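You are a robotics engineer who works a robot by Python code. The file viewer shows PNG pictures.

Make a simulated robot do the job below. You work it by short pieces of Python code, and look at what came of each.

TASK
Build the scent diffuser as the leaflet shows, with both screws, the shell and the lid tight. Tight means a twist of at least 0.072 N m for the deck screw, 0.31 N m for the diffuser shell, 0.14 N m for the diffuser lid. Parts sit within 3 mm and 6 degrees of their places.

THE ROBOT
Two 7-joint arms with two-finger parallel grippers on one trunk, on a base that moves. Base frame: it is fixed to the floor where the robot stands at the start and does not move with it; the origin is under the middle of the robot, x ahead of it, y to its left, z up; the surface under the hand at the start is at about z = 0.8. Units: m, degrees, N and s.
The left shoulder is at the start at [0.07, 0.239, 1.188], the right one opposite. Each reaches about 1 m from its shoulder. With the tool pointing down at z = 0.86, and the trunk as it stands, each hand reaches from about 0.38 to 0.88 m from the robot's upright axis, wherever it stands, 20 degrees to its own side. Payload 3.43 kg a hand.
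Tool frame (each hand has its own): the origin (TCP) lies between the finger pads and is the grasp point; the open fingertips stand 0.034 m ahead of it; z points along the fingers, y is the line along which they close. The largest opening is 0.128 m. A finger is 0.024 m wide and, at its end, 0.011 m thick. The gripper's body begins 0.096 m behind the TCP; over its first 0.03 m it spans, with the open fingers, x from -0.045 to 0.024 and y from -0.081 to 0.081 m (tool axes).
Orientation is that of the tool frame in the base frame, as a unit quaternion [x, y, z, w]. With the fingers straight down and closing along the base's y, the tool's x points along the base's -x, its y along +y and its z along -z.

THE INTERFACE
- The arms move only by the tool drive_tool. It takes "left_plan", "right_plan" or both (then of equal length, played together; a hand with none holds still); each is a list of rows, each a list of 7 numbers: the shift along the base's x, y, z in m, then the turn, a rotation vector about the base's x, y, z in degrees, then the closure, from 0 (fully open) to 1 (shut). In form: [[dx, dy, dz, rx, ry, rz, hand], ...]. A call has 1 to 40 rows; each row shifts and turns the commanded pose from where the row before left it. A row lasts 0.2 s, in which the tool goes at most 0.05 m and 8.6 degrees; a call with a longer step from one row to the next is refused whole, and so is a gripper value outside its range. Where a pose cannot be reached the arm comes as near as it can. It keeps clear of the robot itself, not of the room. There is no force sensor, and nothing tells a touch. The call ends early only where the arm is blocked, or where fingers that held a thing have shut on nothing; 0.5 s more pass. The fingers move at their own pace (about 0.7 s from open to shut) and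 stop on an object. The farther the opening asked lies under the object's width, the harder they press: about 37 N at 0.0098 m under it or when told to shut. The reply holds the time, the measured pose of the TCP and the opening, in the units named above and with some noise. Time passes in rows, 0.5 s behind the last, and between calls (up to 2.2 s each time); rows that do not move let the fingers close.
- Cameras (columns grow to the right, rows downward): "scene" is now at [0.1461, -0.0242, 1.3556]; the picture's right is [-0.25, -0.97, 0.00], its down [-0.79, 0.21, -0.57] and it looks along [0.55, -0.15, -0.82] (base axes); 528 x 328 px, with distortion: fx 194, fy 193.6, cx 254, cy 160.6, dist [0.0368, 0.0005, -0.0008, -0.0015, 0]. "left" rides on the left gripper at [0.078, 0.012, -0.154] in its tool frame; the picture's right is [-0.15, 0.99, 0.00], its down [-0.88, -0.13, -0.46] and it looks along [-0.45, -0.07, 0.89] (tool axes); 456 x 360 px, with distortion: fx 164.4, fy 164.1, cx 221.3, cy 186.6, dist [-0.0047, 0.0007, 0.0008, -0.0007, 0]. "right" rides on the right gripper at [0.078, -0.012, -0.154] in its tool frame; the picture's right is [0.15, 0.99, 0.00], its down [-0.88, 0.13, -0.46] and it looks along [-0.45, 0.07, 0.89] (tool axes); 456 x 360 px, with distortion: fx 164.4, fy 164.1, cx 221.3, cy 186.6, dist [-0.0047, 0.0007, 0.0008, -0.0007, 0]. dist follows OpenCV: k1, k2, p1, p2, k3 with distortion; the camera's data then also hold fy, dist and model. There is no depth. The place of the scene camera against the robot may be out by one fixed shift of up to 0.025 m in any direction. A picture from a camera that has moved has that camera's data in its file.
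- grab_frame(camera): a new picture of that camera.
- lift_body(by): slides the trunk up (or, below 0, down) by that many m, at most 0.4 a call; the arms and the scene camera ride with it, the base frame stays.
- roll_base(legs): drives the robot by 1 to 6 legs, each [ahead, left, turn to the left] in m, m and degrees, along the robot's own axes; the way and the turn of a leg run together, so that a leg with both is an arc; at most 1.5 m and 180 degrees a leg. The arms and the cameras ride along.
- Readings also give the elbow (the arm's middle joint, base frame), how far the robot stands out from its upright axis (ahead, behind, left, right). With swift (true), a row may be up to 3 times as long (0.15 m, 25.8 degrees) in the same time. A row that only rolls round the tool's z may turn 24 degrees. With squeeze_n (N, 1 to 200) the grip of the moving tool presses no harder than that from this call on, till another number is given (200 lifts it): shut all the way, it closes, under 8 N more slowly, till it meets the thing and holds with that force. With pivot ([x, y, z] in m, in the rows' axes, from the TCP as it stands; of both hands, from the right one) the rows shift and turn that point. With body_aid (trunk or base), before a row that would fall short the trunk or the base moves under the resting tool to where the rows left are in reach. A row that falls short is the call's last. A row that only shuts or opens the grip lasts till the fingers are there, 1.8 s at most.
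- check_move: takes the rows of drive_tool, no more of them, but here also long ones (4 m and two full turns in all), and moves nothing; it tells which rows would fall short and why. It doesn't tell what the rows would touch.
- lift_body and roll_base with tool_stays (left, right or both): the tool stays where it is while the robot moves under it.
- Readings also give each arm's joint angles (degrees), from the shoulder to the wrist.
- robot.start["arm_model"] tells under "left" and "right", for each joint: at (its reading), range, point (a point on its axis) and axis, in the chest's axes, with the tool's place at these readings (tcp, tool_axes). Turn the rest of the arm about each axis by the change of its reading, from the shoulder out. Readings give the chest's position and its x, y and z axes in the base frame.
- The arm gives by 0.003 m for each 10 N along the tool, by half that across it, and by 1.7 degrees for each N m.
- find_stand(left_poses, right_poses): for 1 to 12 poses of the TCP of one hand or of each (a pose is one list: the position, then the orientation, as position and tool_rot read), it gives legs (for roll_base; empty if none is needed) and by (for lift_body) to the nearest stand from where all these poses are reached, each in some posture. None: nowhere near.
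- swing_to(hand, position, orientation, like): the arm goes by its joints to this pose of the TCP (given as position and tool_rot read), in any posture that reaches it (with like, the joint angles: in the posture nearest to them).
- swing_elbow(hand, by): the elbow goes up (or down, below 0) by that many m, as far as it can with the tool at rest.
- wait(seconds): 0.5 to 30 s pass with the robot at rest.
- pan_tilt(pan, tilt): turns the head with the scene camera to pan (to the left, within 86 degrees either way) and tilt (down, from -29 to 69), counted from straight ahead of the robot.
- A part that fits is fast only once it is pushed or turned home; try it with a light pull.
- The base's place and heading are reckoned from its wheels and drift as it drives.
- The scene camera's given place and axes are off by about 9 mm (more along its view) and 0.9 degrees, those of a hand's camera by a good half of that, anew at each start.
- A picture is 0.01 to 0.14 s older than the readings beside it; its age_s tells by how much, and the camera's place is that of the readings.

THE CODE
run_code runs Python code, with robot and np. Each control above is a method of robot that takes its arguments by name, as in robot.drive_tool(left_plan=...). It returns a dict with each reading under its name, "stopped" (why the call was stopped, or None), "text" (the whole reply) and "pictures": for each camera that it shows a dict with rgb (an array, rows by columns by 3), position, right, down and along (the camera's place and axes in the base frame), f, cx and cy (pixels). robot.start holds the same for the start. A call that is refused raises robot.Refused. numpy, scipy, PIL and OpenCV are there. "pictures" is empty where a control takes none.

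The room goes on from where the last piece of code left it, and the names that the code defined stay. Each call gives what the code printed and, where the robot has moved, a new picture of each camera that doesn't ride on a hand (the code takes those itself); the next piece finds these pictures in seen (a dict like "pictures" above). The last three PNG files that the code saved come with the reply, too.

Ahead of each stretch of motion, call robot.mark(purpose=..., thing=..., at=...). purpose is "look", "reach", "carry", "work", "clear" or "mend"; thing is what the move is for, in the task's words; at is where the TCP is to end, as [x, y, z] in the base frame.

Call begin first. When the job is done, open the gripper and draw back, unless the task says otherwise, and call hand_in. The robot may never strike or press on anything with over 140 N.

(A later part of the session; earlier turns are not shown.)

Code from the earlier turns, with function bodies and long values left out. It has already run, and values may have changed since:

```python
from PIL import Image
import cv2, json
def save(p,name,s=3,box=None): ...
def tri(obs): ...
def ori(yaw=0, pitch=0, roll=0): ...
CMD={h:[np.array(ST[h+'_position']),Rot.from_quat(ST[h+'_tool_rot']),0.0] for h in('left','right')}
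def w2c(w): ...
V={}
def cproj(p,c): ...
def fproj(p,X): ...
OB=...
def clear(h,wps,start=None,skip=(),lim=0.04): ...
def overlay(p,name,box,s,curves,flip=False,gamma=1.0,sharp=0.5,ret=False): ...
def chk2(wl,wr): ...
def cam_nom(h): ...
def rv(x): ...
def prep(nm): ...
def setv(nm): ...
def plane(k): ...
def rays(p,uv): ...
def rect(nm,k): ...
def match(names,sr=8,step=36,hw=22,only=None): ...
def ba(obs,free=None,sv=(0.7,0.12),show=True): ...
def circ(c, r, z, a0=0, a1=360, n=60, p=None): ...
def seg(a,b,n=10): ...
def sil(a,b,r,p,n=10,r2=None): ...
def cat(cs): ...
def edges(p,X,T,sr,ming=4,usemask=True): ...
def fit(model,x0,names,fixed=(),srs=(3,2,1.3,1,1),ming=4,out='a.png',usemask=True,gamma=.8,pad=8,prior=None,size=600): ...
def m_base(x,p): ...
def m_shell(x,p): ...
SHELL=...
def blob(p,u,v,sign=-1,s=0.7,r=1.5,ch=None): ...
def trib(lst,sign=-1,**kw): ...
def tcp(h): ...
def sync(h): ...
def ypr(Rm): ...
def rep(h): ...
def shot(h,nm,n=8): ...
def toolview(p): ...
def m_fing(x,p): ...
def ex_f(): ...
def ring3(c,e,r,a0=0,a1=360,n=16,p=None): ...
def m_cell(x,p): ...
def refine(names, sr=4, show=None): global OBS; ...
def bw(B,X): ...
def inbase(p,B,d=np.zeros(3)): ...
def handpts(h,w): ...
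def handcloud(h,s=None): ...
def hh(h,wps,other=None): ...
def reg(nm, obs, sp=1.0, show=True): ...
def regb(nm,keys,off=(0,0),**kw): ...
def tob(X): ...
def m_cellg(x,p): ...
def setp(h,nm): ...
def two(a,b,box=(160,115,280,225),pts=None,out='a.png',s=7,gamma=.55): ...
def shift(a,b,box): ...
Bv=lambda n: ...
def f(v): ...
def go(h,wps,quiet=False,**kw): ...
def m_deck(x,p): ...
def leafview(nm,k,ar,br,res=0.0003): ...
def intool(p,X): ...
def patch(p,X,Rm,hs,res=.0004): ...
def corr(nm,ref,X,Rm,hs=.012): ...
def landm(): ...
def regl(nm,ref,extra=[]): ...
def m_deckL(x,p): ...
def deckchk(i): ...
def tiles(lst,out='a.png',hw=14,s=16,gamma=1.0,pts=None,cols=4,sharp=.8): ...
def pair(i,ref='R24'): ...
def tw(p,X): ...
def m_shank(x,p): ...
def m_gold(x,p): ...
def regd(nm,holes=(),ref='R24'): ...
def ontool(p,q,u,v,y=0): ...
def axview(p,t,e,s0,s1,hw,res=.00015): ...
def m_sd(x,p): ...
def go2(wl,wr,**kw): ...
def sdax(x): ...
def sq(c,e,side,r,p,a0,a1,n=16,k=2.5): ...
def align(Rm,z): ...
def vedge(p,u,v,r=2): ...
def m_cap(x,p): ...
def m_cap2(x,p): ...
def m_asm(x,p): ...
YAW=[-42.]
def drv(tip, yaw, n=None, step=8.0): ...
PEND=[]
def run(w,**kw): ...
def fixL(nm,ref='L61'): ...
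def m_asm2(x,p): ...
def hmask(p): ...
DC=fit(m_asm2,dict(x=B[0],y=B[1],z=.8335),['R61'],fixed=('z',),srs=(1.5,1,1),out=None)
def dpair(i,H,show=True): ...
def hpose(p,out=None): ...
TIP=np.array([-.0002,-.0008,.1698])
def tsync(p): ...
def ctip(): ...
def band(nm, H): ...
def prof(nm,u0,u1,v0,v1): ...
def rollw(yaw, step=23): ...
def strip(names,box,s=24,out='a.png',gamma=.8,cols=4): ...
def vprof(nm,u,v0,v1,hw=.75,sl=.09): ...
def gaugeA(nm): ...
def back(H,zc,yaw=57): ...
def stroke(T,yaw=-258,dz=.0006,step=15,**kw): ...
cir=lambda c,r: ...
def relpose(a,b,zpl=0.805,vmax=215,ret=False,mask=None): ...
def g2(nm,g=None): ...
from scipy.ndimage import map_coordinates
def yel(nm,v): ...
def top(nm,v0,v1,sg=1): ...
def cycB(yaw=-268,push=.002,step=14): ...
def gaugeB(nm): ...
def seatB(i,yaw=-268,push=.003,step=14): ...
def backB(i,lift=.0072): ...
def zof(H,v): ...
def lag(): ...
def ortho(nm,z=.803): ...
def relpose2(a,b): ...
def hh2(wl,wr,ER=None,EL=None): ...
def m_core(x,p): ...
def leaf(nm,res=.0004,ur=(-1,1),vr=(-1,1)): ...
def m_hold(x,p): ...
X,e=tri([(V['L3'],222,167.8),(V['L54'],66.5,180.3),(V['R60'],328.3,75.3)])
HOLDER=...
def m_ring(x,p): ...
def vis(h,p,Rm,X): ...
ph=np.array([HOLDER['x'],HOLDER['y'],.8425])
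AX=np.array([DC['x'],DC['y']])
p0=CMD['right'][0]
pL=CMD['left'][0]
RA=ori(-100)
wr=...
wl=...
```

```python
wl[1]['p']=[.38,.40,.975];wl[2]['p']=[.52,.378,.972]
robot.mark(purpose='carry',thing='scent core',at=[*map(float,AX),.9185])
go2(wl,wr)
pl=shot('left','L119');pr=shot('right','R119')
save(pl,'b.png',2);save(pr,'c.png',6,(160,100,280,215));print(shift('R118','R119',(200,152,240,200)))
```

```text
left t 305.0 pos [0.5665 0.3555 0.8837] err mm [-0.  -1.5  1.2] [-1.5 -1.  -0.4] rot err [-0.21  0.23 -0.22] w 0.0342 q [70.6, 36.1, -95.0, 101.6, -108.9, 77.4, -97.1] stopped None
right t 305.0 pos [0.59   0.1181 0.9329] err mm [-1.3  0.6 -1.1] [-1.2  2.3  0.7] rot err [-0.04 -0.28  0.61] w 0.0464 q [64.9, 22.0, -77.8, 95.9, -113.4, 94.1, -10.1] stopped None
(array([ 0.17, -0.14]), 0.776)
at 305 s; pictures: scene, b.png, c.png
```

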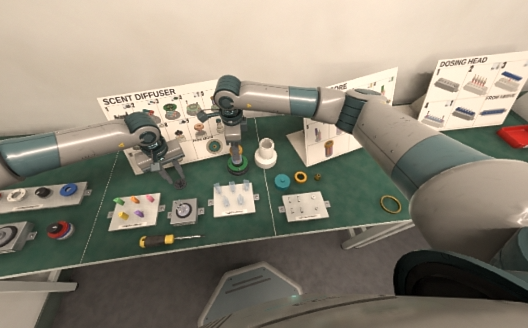

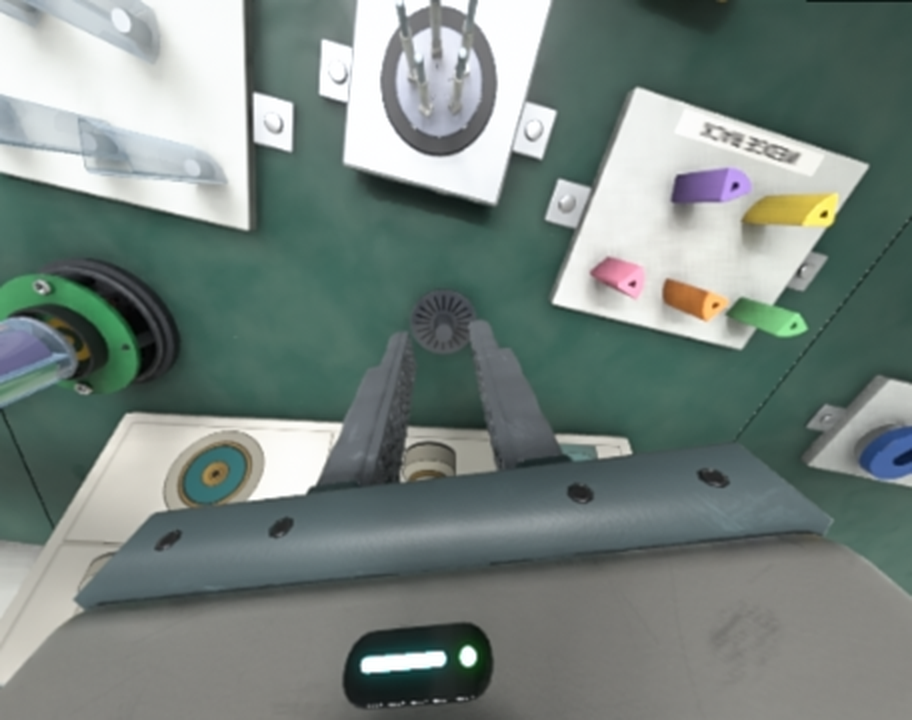

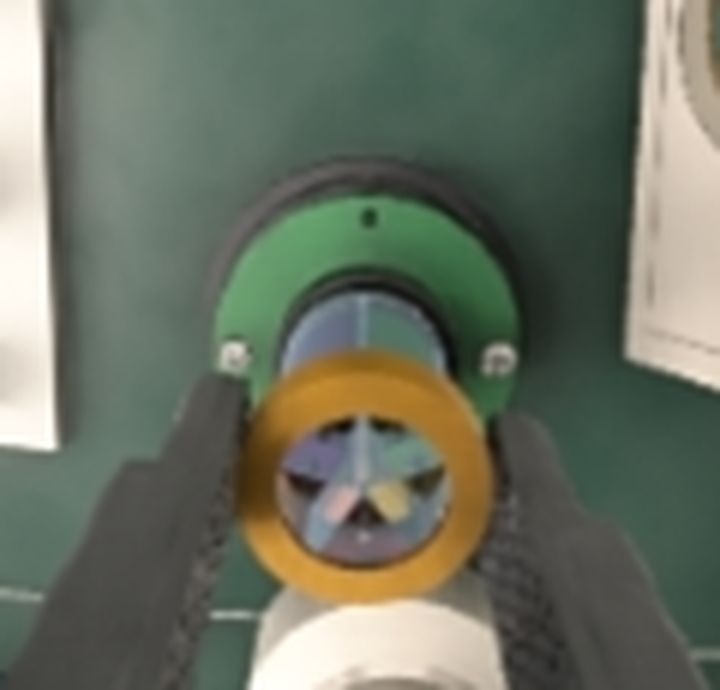

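```python
def m_dk(x,p):
    c=(x['x'],x['y']);return [circ(c,.0403,x['z'],-100,100,50,p),circ(c,.0235,x['z'],-70,70,20,p)]
xr=fit(m_dk,DC,['R119'],fixed=('z',),srs=(1.5,1,1),size=500)
xl=fit(m_dk,DC,['L119'],fixed=('z',),srs=(3,2,1.5,1,1),size=500,out='b.png')
CB=np.array([-.0002,.0003,.0851]);cb=tw(pr,CB)[0];print('core bottom',cb,'offset',(cb[:2]-[xr['x'],xr['y']])*1e3)
d=np.array([xl['x']-xr['x'],xl['y']-xr['y'],0])
ims=[overlay(pr,None,(195,130,247,170),14,[fproj(pr,cir(cb,.0193)[::5]),fproj(pr,cir(np.array([xr['x'],xr['y'],.8425]),.020)[::5])],gamma=.6,ret=True),overlay(pl,None,(5,150,57,190),14,[fproj(pl,cir(cb+d,.0193)[::5]),fproj(pl,cir(np.array([xl['x'],xl['y'],.8425]),.020)[::5])],gamma=.6,ret=True)]
Image.fromarray(np.hstack(ims)).save('c.png')
```

```text
fit x=0.5916(0.1), y=0.1173(0.1) med res 0.1 n 64
fit x=0.5932(0.2), y=0.1154(0.1) med res 0.21 n 59
core bottom [0.5907 0.1178 0.8478] offset [-0.9167  0.5174]
at 305 s; pictures: a.png, b.png, c.png
```

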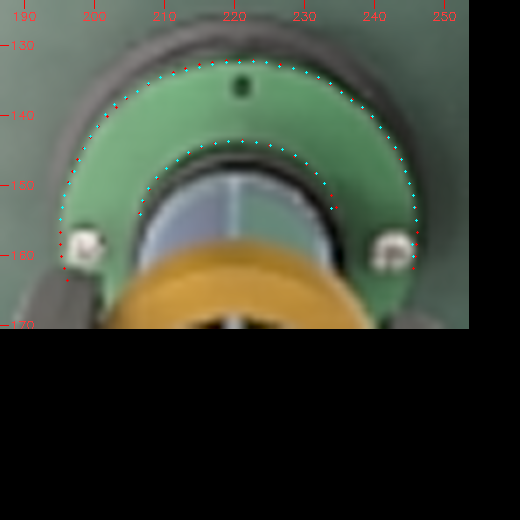

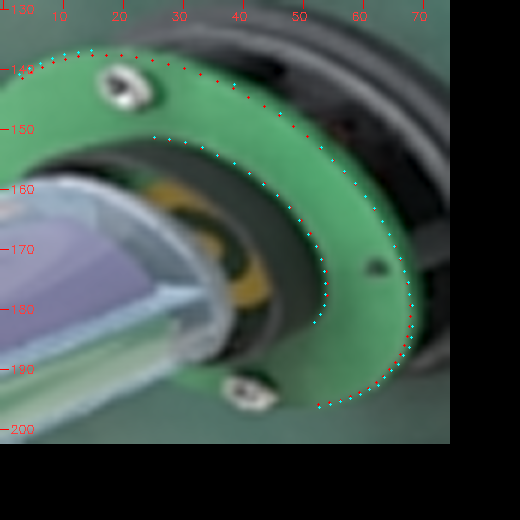

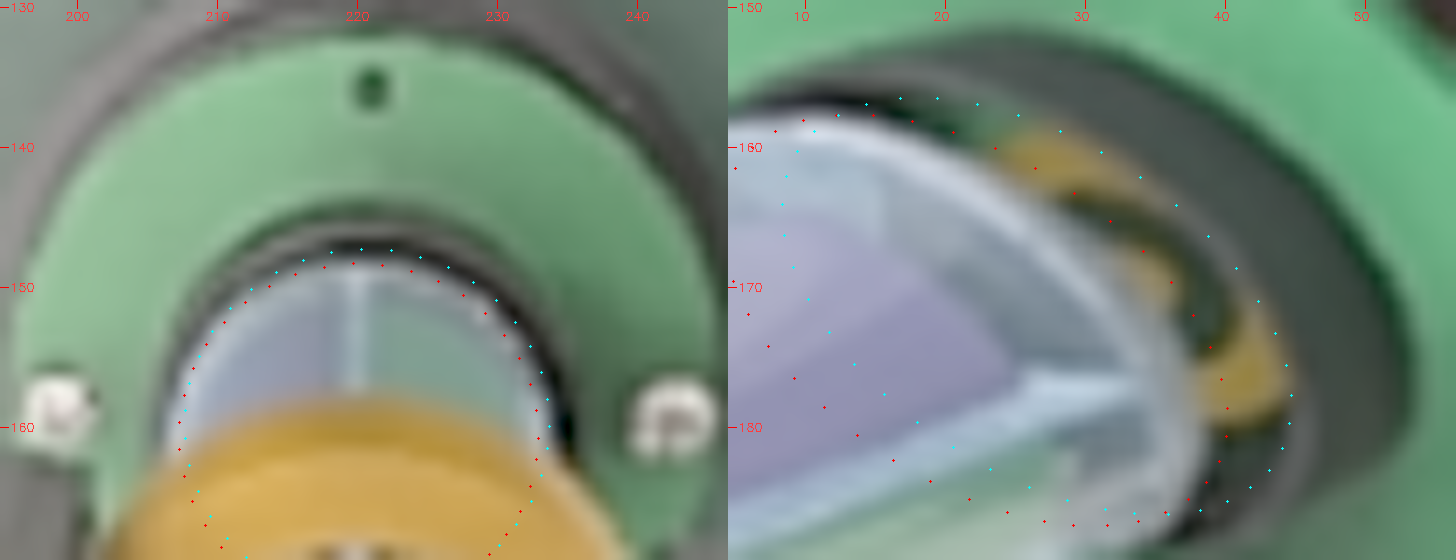

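```python
AX=np.array([xr['x'],xr['y']]);P=CMD['right'][0]+[.0009,-.0002,0]
go('right',[dict(p=[*P[:2],.931],n=1),dict(p=[*P[:2],.923],n=3)])
pl=shot('left','L120');pr=shot('right','R120');print(shift('R119','R120',(200,160,240,200)),relpose('R119','R120'),shift('L119','L120',(45,135,90,195)))
Image.fromarray(np.hstack([overlay(pr,None,(195,130,247,170),14,[],gamma=.6,ret=True),overlay(pl,None,(5,150,57,190),14,[],gamma=.6,ret=True)])).save('c.png')
```

```text
right t 306.3 pos [0.5909 0.1178 0.925 ] err mm [-1.3  0.5  2. ] [-0.9  1.4  0.5] rot err [-0.23 -0.09  0.48] w 0.0464 q [64.4, 21.7, -78.3, 94.7, -113.9, 93.4, -10.8] stopped None
(array([-0.02,  0.01]), 0.983) ('d mm', array([  5.44,  -0.97, -12.22]), 'rot', array([0.175, 1.379, 0.029]), 'n', 203, 'med', np.float64(0.22)) (array([0.37, 0.19]), 0.996)
at 306 s; pictures: scene, c.png
```

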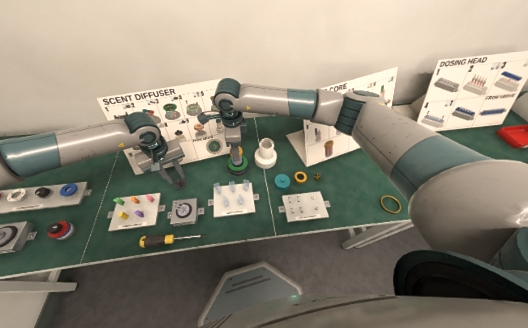

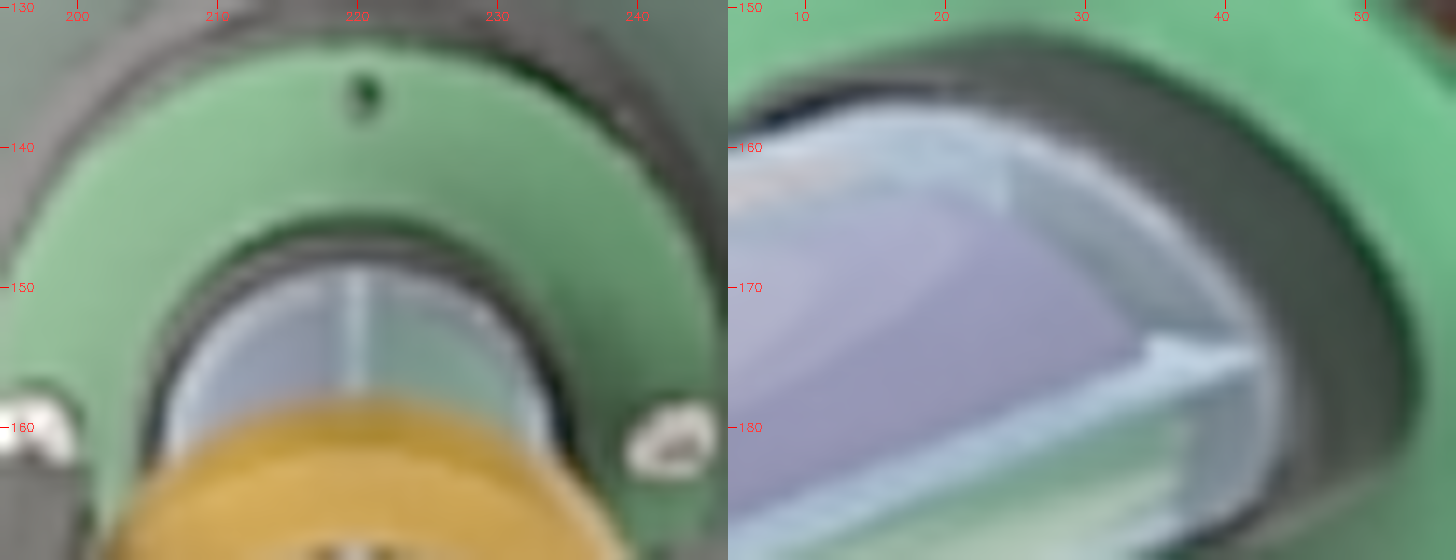

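```python
print(fproj(pl,[[AX[0],AX[1]+.02,z] for z in(.85,.84,.8335)]))
robot.mark(purpose='work',thing='scent core',at=[*map(float,AX),.9185])
go('right',[dict(p=[*P[:2],.913],n=3)])
pl=shot('left','L121');pr=shot('right','R121');print(shift('R119','R121',(200,160,240,200)),shift('L120','L121',(52,135,90,195)),shift('L120','L121',(10,165,38,186)))
go('right',[dict(p=[*P[:2],.9215],n=3)])
pl=shot('left','L122');pr=shot('right','R122');print(shift('R119','R122',(200,160,240,200)),shift('L121','L122',(52,135,90,195)),shift('L121','L122',(12,165,40,186)))
strip(['L120','L121','L122'],(5,125,95,200),s=6,gamma=.7)
```

```text
[[ 39.2972 174.9524]
 [ 47.0252 171.846 ]
 [ 51.7047 169.9654]]
right t 307.2 pos [0.5918 0.1169 0.918 ] err mm [-0.4 -0.5  5. ] [-1.4 -0.2  5.7] rot err [-0.29 -0.11  0.47] w 0.0464 q [64.0, 21.6, -78.6, 94.1, -114.4, 92.9, -11.1] stopped None
(array([-0.  , -0.02]), 0.966) (array([0.59, 0.24]), 0.994) (array([-1.23,  0.59]), 0.911)
right t 308.3 pos [0.5908 0.1185 0.9204] err mm [-1.4  1.2 -1.1] [-1.4  1.1  0.2] rot err [-0.05 -0.31  0.48] w 0.0464 q [64.1, 21.8, -78.4, 94.8, -114.2, 93.0, -10.7] stopped None
(array([-0.01,  0.  ]), 0.965) (array([-1.14,  0.53]), 0.973) (array([-1.49,  0.6 ]), 0.983)
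at 308 s; pictures: scene, a.png
```

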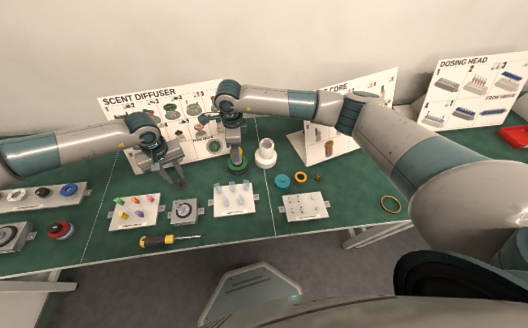

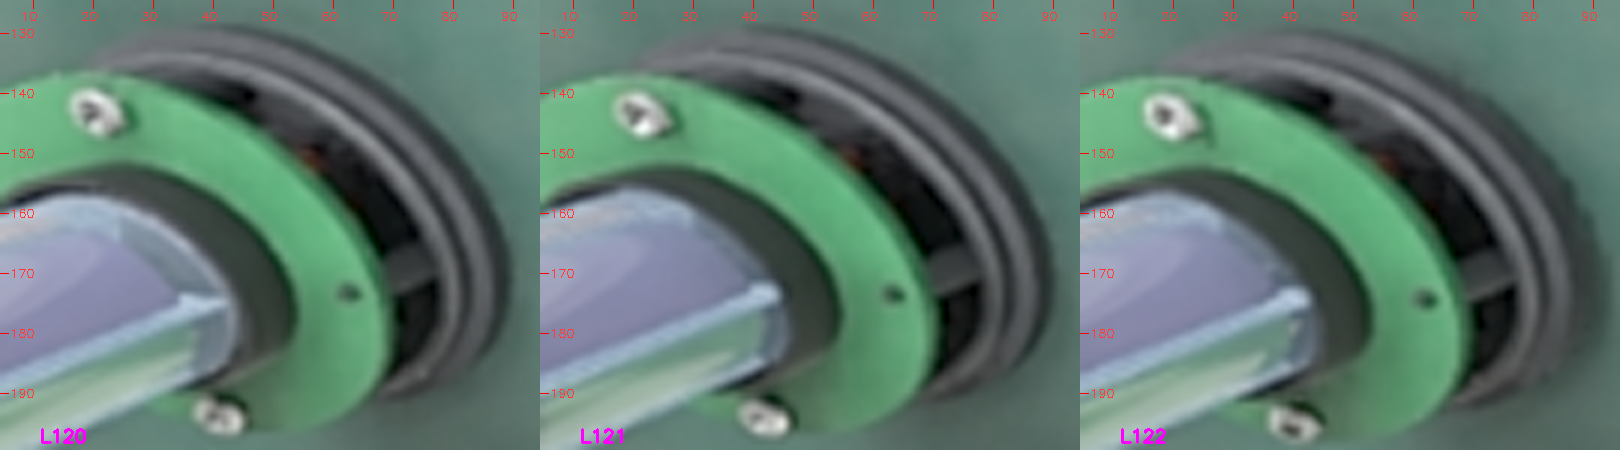

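```python
cs=[SHELL['x'],SHELL['y']]
def side(nm,c,zr=(.795,.925),w=.06,res=.0002,gamma=1.6,grid=True):
    p=V[nm];d=np.r_[np.array(c[:2])-p['position'][:2],0];d/=np.linalg.norm(d);r=np.cross(d,[0,0,1]);zs=np.arange(zr[1],zr[0],-res);xs=np.arange(-w,w,res)
    P=np.r_[c[:2],0]+zs[:,None,None]*[0,0,1]+xs[None,:,None]*r;uv=fproj(p,P.reshape(-1,3)).astype(np.float32).reshape(len(zs),len(xs),2)
    im=(255*(np.clip(cv2.remap(p['flt'].astype(np.float32),uv[...,0],uv[...,1],cv2.INTER_CUBIC),0,255)/255)**gamma).astype(np.uint8).copy()
    for z in np.arange(np.ceil(zr[0]*100)/100,zr[1],.01):
        v=int((zr[1]-z)/res);cv2.putText(im,'%.2f'%z,(0,v+4),0,.4,(255,60,60),1)
        for x in np.arange(-.05,.051,.01): cv2.circle(im,(int((x+w)/res),v),1,(255,0,0),-1)
    cv2.putText(im,nm,(50,im.shape[0]-8),0,.6,(255,0,255),2);return im
print([k for k in V if k[0]=='L'][:45])
Image.fromarray(np.hstack([side(n,cs,w=.055) for n in('L70','L40','L116')])).save('a.png')
```

```text
['L0', 'L1', 'L2', 'L3', 'L4', 'L5', 'L6', 'L7', 'L8', 'L9', 'L10', 'L11', 'L12', 'L13', 'L14', 'L15', 'L16', 'L17', 'L18', 'L19', 'L20', 'L21', 'L22', 'L23', 'L24', 'L25', 'L27', 'L28', 'L29', 'L30', 'L31', 'L32', 'L33', 'L34', 'L35', 'L35b', 'L36', 'L37', 'L38', 'L39', 'L40', 'L41', 'L42', 'L43', 'L44']
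at 308 s; pictures: a.png
```

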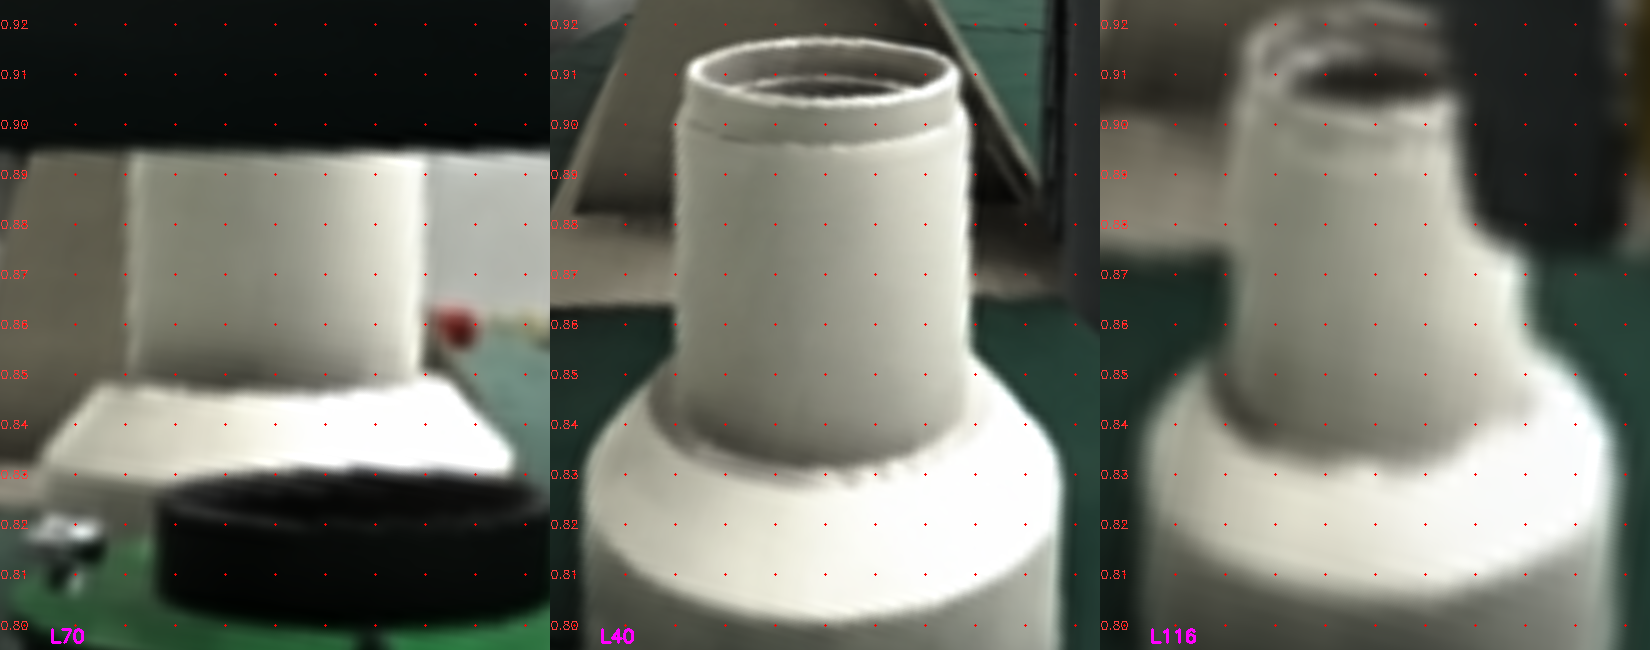

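```python
robot.mark(purpose='clear',thing='scent core',at=[*map(float,AX),.965])
go('right',[dict(p=[*P[:2],.9178],n=2),dict(n=1),dict(c=w2c(.066),n=1)],quiet=True)
OB['core']=('c',list(AX),.024,.909)
robot.mark(purpose='reach',thing='diffuser shell',at=[*cs,.883])
w=[dict(p=[P[0],P[1],.945],R=ori(-88),c=w2c(.075),n=2),dict(p=[P[0],P[1]-.018,.966],R=ori(-72),c=w2c(.082),n=2),dict(p=[cs[0],cs[1]+.018,.966],R=ori(-47),n=3),dict(p=[cs[0],cs[1],.948],R=ori(-31),n=2)]
clear('right',w);hh('right',w)
go('right',w)
pr=shot('right','R123');pl=shot('left','L123')
def m_sh2(x,p):
    c=(x['x'],x['y']);z=x['z']
    return [circ(c,x['r'],z+x['h1'],-100,100,40,p),circ(c,x['rt'],z+x['h3'],120,240,20,p)]
SH=fit(m_sh2,dict(x=cs[0],y=cs[1],z=.8003,r=.0469,h1=.033,rt=.0275,h3=.1115),['R123'],fixed=('z','h1','h3'),size=600)
```

```text
right 9 rows; near: {'core': (0.011, 'finger', 0), 'neck': (0.009, 'finger', 8)}
hand-hand [0.075 0.074 0.082 0.095 0.131 0.17  0.207 0.214 0.217]
right t 311.8 pos [ 0.5966 -0.0039  0.9487] err mm [0.3 2.  0.7] [-0.2  2.  -0.2] rot err [ 0.32 -0.29  0.55] w 0.0823 q [70.3, 37.1, -83.3, 100.9, -106.6, 87.2, -86.6] stopped None
fit x=0.5976(0.3), y=-0.0057(0.2), r=0.0472(0.2), rt=0.0269(0.3) med res 0.07 n 55
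at 312 s; pictures: scene, a.png
```

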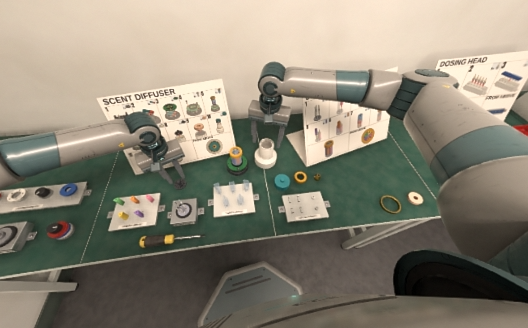

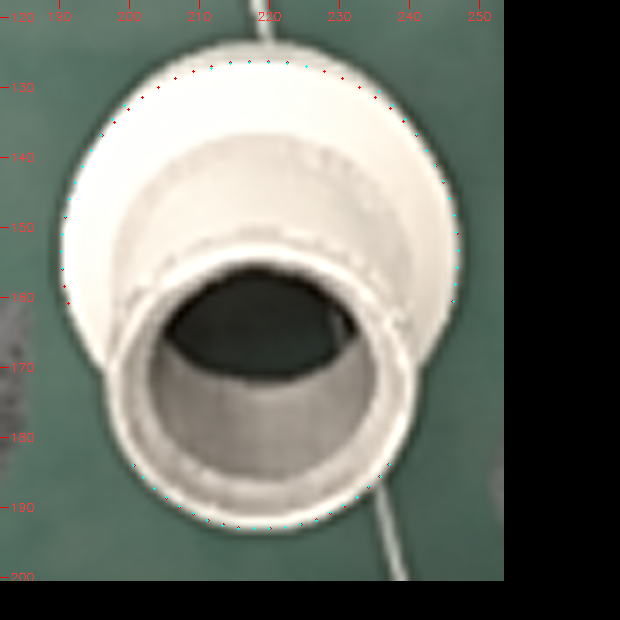

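```python
setp('right','R123');cs=[SH['x']-.0002,SH['y']]
go('right',[dict(p=[*cs,.90],R=ori(-7),c=w2c(.076),n=3),dict(p=[*cs,.8838],R=ori(5),c=w2c(.07),n=2),dict(n=1),dict(c=1,n=1)],squeeze_n=200)
pr=shot('right','R124')
x=fit(m_sh2,SH,['R124'],fixed=('z','h1','h3','r','rt'),size=600)
print(intool(pr,[[x['x'],x['y'],.8003],[x['x'],x['y'],.9118]]))
xl2=fit(m_dk,xl,['L123'],fixed=('z',),srs=(1.5,1,1),out=None);print(shift('L119','L123',(52,135,90,195)))
xa=fit(m_dk,DC,['R123'],fixed=('z',),srs=(2,1.5,1,1),out='b.png',size=400)
xa=fit(m_dk,DC,['R124'],fixed=('z',),srs=(2,1.5,1,1),out='c.png',size=400)
```

```text
right t 314.3 pos [ 0.5978 -0.0067  0.8843] err mm [ 0.4 -1.   0.5] [-1.2 -0.4 -0.1] rot err [0.08 0.17 0.34] w 0.0569 q [67.9, 35.9, -89.0, 96.0, -109.2, 80.1, -123.7] stopped None
fit x=0.5988(0.1), y=-0.0064(0.2) med res 0.2 n 46
[[-0.0013  0.0001  0.084 ]
 [-0.001   0.0003 -0.0275]]
fit x=0.5932(0.2), y=0.1190(0.2) med res 0.23 n 32
(array([2.38, 1.05]), 0.989)
fit x=0.5931(0.1), y=0.1187(0.1) med res 0.11 n 71
fit x=0.5933(0.1), y=0.1187(0.2) med res 0.2 n 52
at 314 s; pictures: scene, a.png, b.png, c.png
```

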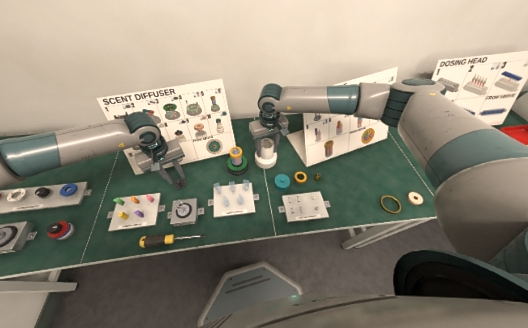

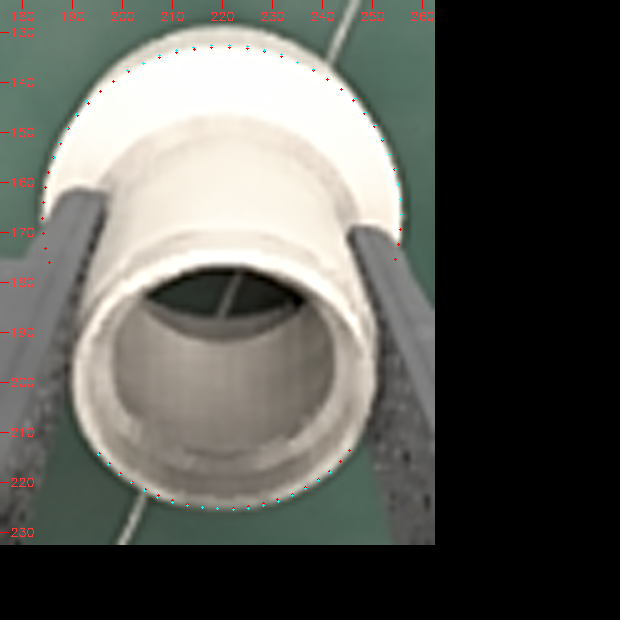

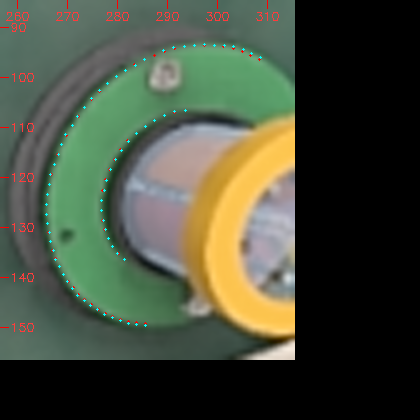

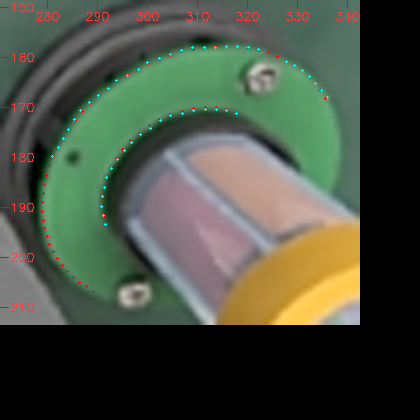

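```python
SB=np.array([-.0012,.0001,.084]);AX=np.array([.5922,.1195]);setp('right','R124');p0=CMD['right'][0]
RS=ori(50);t=np.r_[AX,.872]-RS.apply(SB)
robot.mark(purpose='carry',thing='diffuser shell',at=[*map(float,AX),.896])
w=[dict(p=p0+[0,0,.02],R=ori(9),n=1),dict(p=p0+[0,.004,.095],R=ori(22),n=2),dict(p=p0+[0,.025,.124],R=ori(30),n=1),dict(p=[t[0],t[1]-.012,1.011],R=ori(46),n=3),dict(p=[t[0],t[1],1.003],R=RS,n=2),dict(p=t,n=3)]
hh('right',w);go('right',w)
pr=shot('right','R125');pl=shot('left','L125')
save(pr,'b.png',6,(170,100,270,230));save(pl,'c.png',6,(0,100,110,220));print(shift('R124','R125',(190,140,250,225)))
```

```text
hand-hand [0.218 0.214 0.212 0.198 0.171 0.145 0.122 0.116 0.11  0.104 0.099 0.097]
right t 317.2 pos [0.5908 0.1195 0.956 ] err mm [-0.7  1.   0. ] [-0.2  0.4 -0.9] rot err [0.24 0.52 0.74] w 0.0569 q [75.6, 23.0, -90.1, 96.3, -103.5, 85.6, -156.9] stopped None
(array([0.32, 0.25]), 0.946)
at 317 s; pictures: scene, b.png, c.png
```

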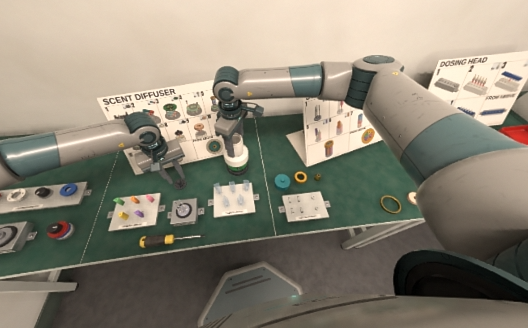

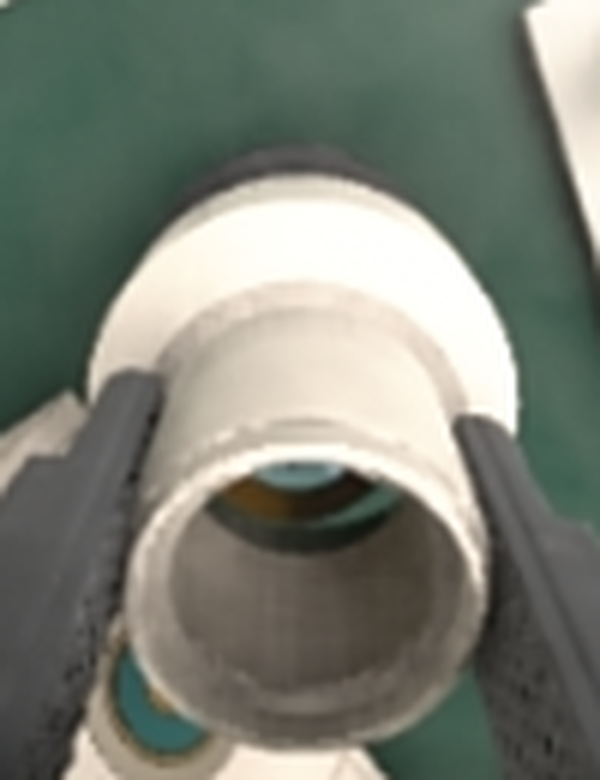

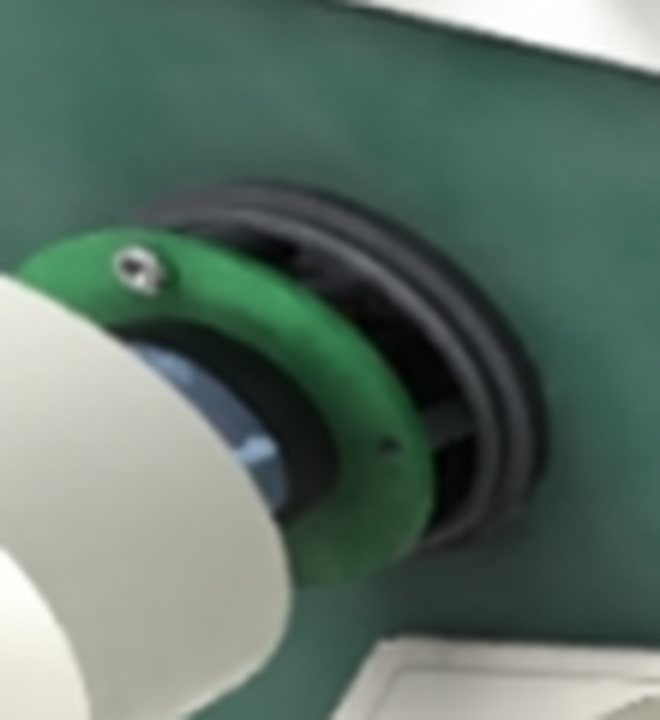

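```python
def m_bs(x,p): return [circ((x['x'],x['y']),x['r'],x['z'],-x['hw'],x['hw'],30,p)]
def m_sk(x,p):
    c=(x['x'],x['y']);return [circ(c,x['r'],x['z'],-75,75,40,p)]+sil([*c,x['z']+.003],[*c,x['z']+.028],x['r'],p,8)
b0=fit(m_bs,dict(x=xr['x'],y=xr['y'],r=.0467,z=.8003,hw=45),['R119'],fixed=('z','hw','x','y'),out=None,srs=(1.5,1,1))
b=fit(m_bs,dict(x=AX[0],y=AX[1],r=b0['r'],z=.8003,hw=45),['R125'],fixed=('z','hw','r'),size=500,srs=(1.5,1,1))
sb=tw(pr,SB)[0];print('shell bottom',sb,'off',(sb[:2]-[b['x'],b['y']])*1e3)
def m_dk1(x,p): return [circ((x['x'],x['y']),.0403,x['z'],-90,60,50,p)]
dl=fit(m_dk1,xl2,['L125'],fixed=('z',),out='b.png',size=500,srs=(1.5,1,1))
s=fit(m_sk,dict(x=dl['x'],y=dl['y'],r=.0471,z=.872),['L125'],fixed=('r',),size=500,out='c.png',prior=dict(z=.0007));print((s['x']-dl['x'])*1e3,(s['y']-dl['y'])*1e3)
```

```text
fit r=0.0460(0.2) med res 0.31 n 22
fit x=0.5914(0.6), y=0.1202(0.3) med res 0.16 n 27
shell bottom [0.5907 0.1209 0.872 ] off [-0.7497  0.7106]
fit x=0.5931(0.2), y=0.1210(0.1) med res 0.12 n 51
fit x=0.5934(0.5), y=0.1171(0.8), z=0.8721(0.8) med res 0.04 n 41
0.37183633273829564 -3.853231729989137
at 317 s; pictures: a.png, b.png, c.png
```

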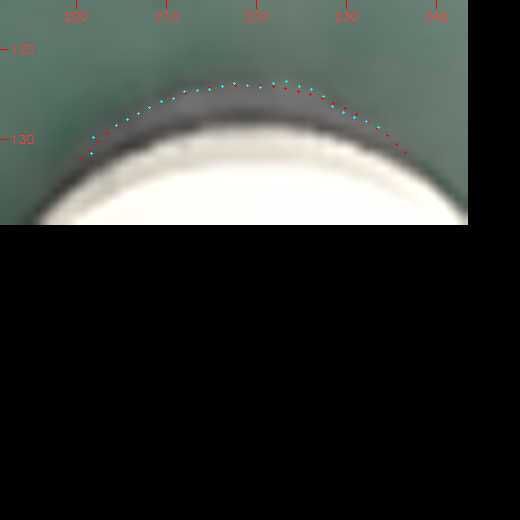

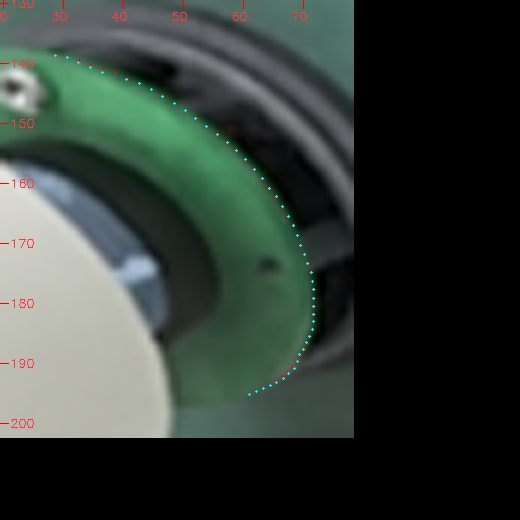

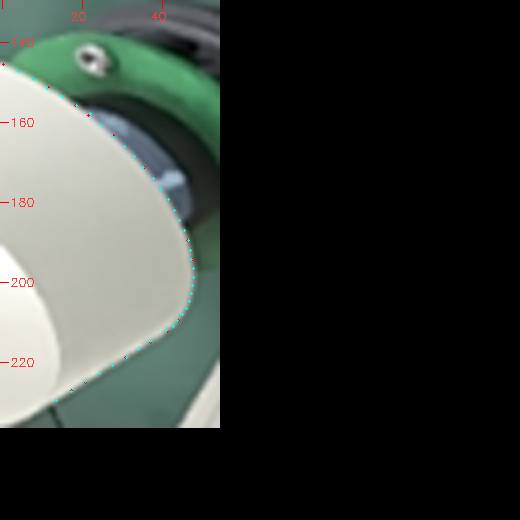

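```python
P=CMD['right'][0]+[.0004,-.0002,0]
go('right',[dict(p=P-[0,0,.008],n=1),dict(p=P-[0,0,.018],n=2)])
pl=shot('left','L126');pr=shot('right','R126');sh=shift('L125','L126',(70,135,95,195));print(sh,shift('R125','R126',(190,140,250,175)))
if pr['tcp'][2]-CMD['right'][0][2]<.002 and np.abs(sh[0]).max()<2:
    go('right',[dict(p=P-[0,0,.034],n=2),dict(p=P-[0,0,.043],n=2)])
    pl=shot('left','L127');pr=shot('right','R127');print(shift('L126','L127',(76,135,95,195)),shift('R125','R127',(190,140,250,175)))
Image.fromarray(np.hstack([overlay(pr,None,(170,110,270,230),6,[],ret=True),overlay(pl,None,(0,100,110,220),6,[],ret=True)])).save('c.png')
```

```text
right t 318.2 pos [0.5919 0.1195 0.9391] err mm [0.  1.2 1.1] [-1.1  0.7  0.1] rot err [0.36 0.43 0.5 ] w 0.0569 q [74.4, 22.8, -90.8, 95.3, -104.7, 84.4, -157.3] stopped None
(array([0.04, 0.01]), 0.996) (array([-0.02, -0.01]), 0.999)
right t 319.5 pos [0.5908 0.1179 0.9123] err mm [-1.1 -0.5 -0.7] [ 0.1 -0.4 -0.2] rot err [0.29 0.4  0.55] w 0.0569 q [72.5, 22.4, -91.9, 93.6, -106.5, 82.5, -158.0] stopped None
(array([1.3 , 1.24]), 0.927) (array([-0.  ,  0.01]), 0.999)
at 319 s; pictures: scene, c.png
```

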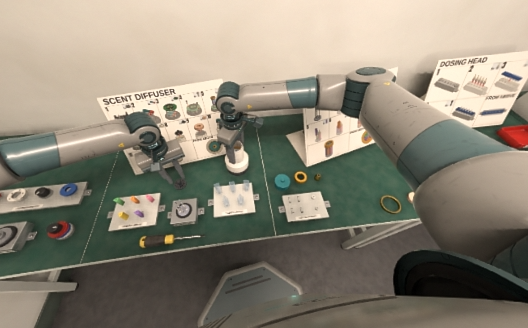

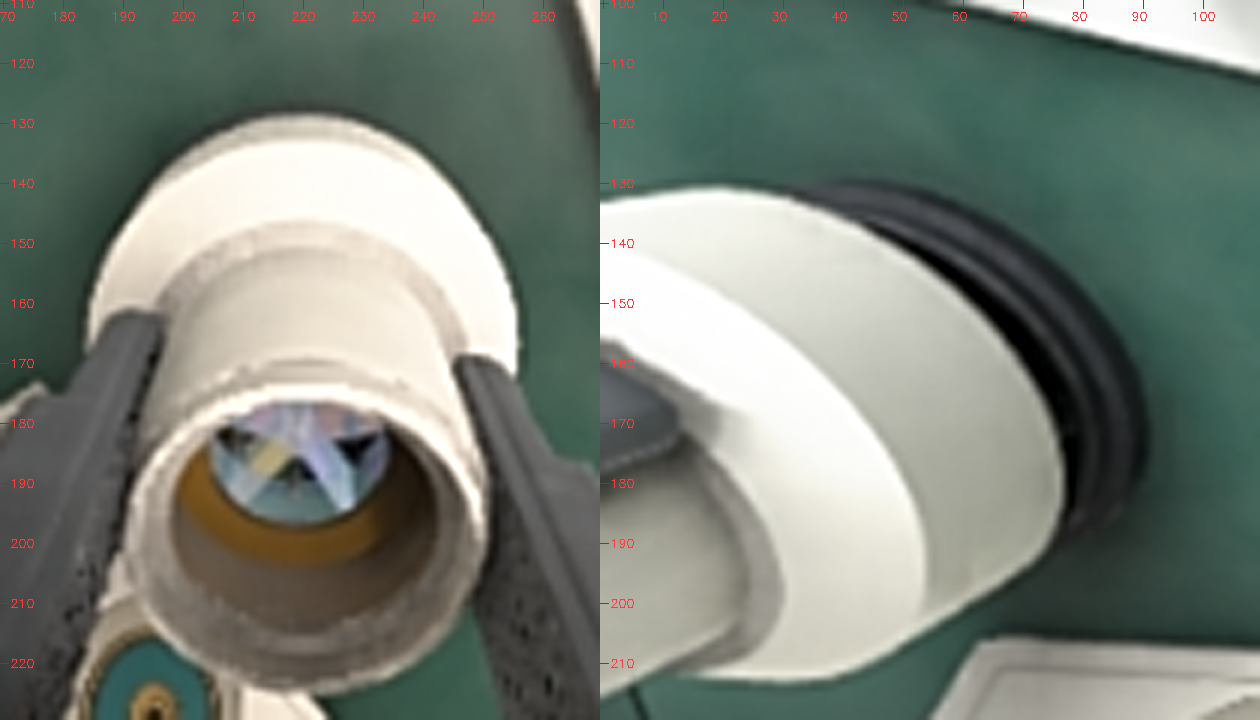

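```python
go('right',[dict(p=P-[0,0,.054],n=2),dict(p=P-[0,0,.063],n=3)])
pl=shot('left','L128');pr=shot('right','R128');print('bottom',tw(pr,SB)[0],shift('R125','R128',(190,140,250,175)))
def shv(i,j=None): Image.fromarray(np.hstack([overlay(V['R%s'%i],None,(170,110,270,230),5,[],ret=True),overlay(V['L%s'%i],None,(20,120,100,200),7,[],ret=True,gamma=.55)[:600] if 0 else overlay(V['L%s'%i],None,(25,122,100,197),8,[],ret=True,gamma=.55)])).save('c.png')
shv(128)
```

```text
right t 320.7 pos [0.5899 0.1191 0.8953] err mm [-2.   0.8  2.3] [-2.6  0.8  1.9] rot err [-0.02  0.1   0.4 ] w 0.0569 q [71.3, 21.9, -92.8, 92.3, -108.0, 81.3, -158.2] stopped None
bottom [0.5905 0.12   0.8113] (array([-0.02,  0.06]), 0.997)
at 321 s; pictures: scene, c.png
```

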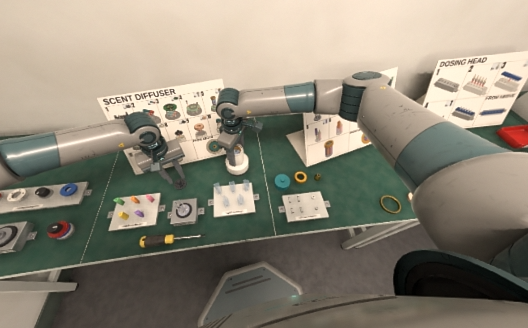

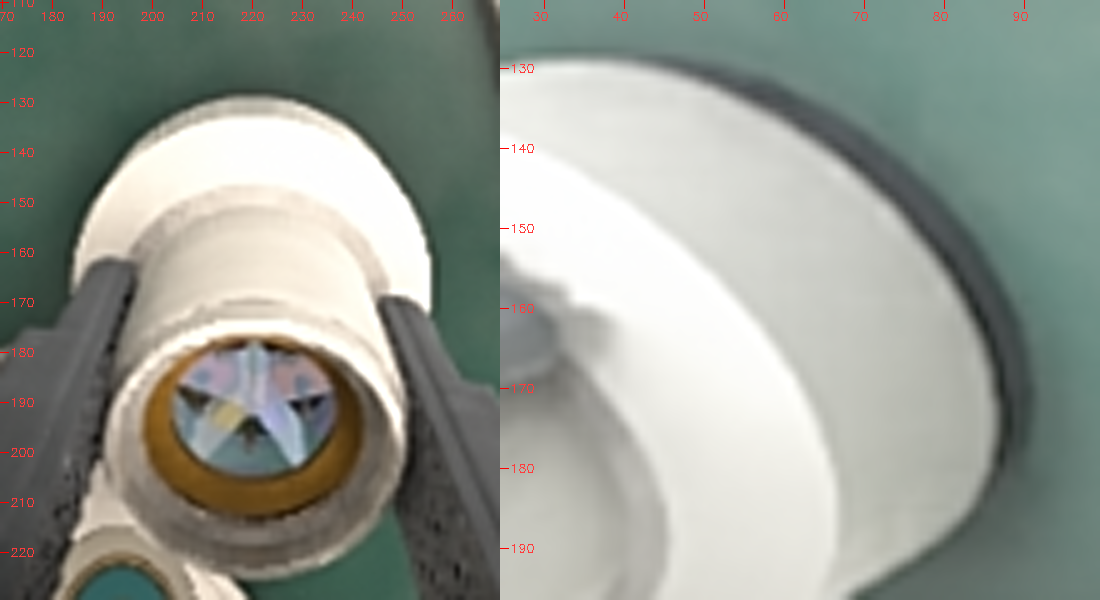

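```python
TIP0=TIP.copy();TIP=SB.copy();YAW[0]=50;PEND.clear()
def star(nm,z=.906):
    p=V[nm];c=tw(p,SB*[1,1,0]+[0,0,p['tcp'][2]-z])[0];a=np.radians(np.arange(0,360,1.));rs=np.arange(.004,.0125,.001)
    P_=c+rs[:,None,None]*np.c_[np.cos(a),np.sin(a),0*a][None];uv=fproj(p,P_.reshape(-1,3)).astype(np.float32).reshape(len(rs),360,2)
    im=cv2.remap(p['flt'].astype(np.float32),uv[...,0],uv[...,1],cv2.INTER_CUBIC);im=np.log(im+5);im=np.concatenate([im.mean(2,keepdims=True),2*(im-im.mean(2,keepdims=True))],2);return im-im.mean(1,keepdims=True)
def starturn(a,b):
    A,Bq=star(a),star(b);c=np.array([(np.roll(A,k,1)*Bq).sum() for k in range(360)])/np.sqrt((A*A).sum()*(Bq*Bq).sum());k=c.argmax();return int((k+180)%360-180),round(float(c.max()),2)
def shs(i):
    global pr,pl
    pl=shot('left','L%d'%i);pr=shot('right','R%d'%i);print('yaw',YAW[0],'bottom',tw(pr,SB)[0],'slip px',shift('R128','R%d'%i,(186,165,254,228))[0],'base turned',starturn('R128','R%d'%i),'skirt px',shift('L128','L%d'%i,(48,150,72,190))[0]);shv(i)
robot.mark(purpose='work',thing='diffuser shell',at=[*map(float,AX),.890])
T=ctip()-[0,0,.0015]
run(drv(T,42,n=1)+drv(T-[0,0,.001],-70,step=8));shs(129)
```

```text
right t 324.1 pos [0.5912 0.1202 0.8946] err mm [-0.9 -0.2  4.1] [-0.5 -1.4  4. ] rot err [-0.05  0.05  0.63] w 0.0569 q [61.8, 20.9, -78.5, 92.1, -116.3, 91.6, -42.7] stopped None
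yaw -70 bottom [0.5916 0.1191 0.8106] slip px [-0.74  0.01] base turned (-36, 0.31) skirt px [1.6  1.32]
at 324 s; pictures: scene, c.png
```

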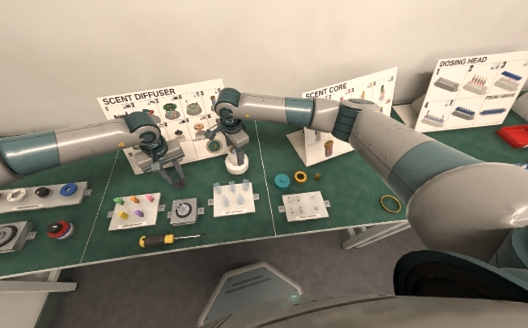

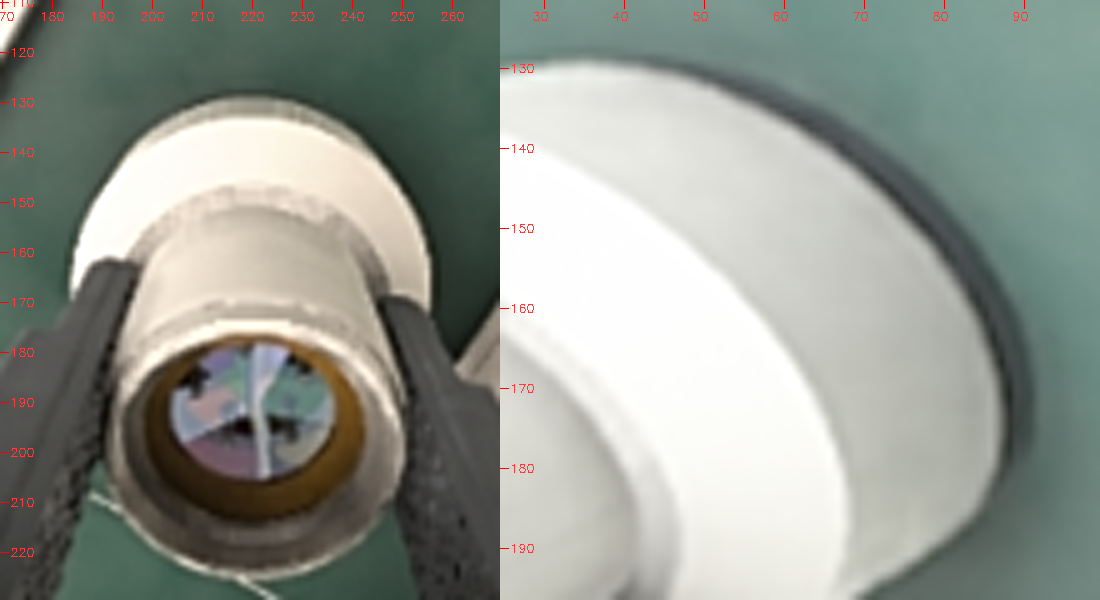

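```python
def edgeu(nm,v,u0,u1):
    us=np.arange(u0,u1,.05);a=np.mean([map_coordinates(V[nm]['flt'].mean(2),[us*0+v+k,us],order=3) for k in(-2,-1,0,1,2)],0);return round(float(us[np.gradient(a).argmin()]),2)
def gsh(nm): return nm,edgeu(nm,187,62,74),edgeu(nm,173,84,92)
run(drv(ctip()-[0,0,.0016],-214,step=8));shs(130);print([gsh('L%d'%i) for i in(128,129,130)])
```

```text
right t 328.2 pos [0.5927 0.1193 0.8929] err mm [-1.   0.6  4. ] [-1.1  0.8  2.8] rot err [-0.1   0.05  0.89] w 0.0569 q [52.5, 17.9, -64.1, 91.7, -126.0, 101.3, 94.8] stopped None
yaw -214 bottom [0.5915 0.1197 0.8089] slip px [-0.39 -2.81] base turned (64, 0.22) skirt px [ 1.96 -0.39]
[('L128', 66.6, 86.4), ('L129', 67.9, 86.85), ('L130', 69.0, 88.15)]
at 328 s; pictures: scene, c.png
```

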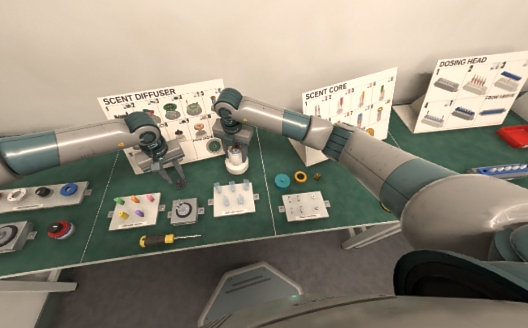

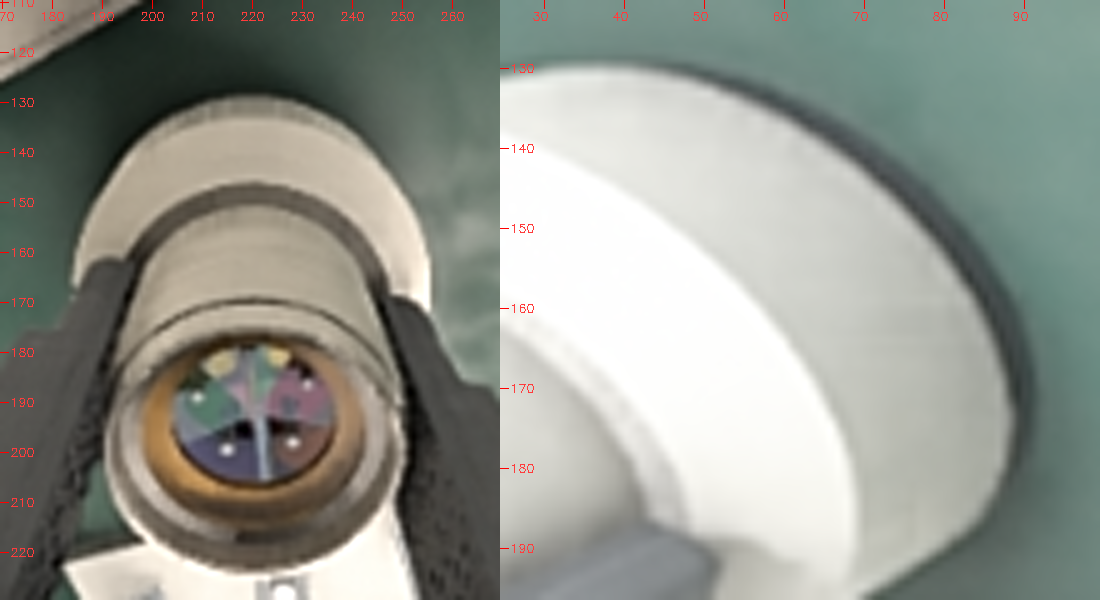

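```python
run(drv(ctip()-[0,0,.002],-268,step=8));shs(131);print([gsh('L%d'%i) for i in(130,131)])
```

```text
right t 330.0 pos [0.5914 0.1195 0.8924] err mm [-1.4  1.4  5.5] [-0.3  1.3  4.3] rot err [-0.11  0.17  0.87] w 0.0569 q [50.7, 17.1, -61.3, 91.7, -128.1, 103.1, 147.4] stopped None
yaw -268 bottom [0.5909 0.1206 0.8084] slip px [ 0.05 -0.18] base turned (-32, 0.33) skirt px [2.85 1.17]
[('L130', 69.0, 88.15), ('L131', 69.3, 88.45)]
at 330 s; pictures: scene, c.png
```

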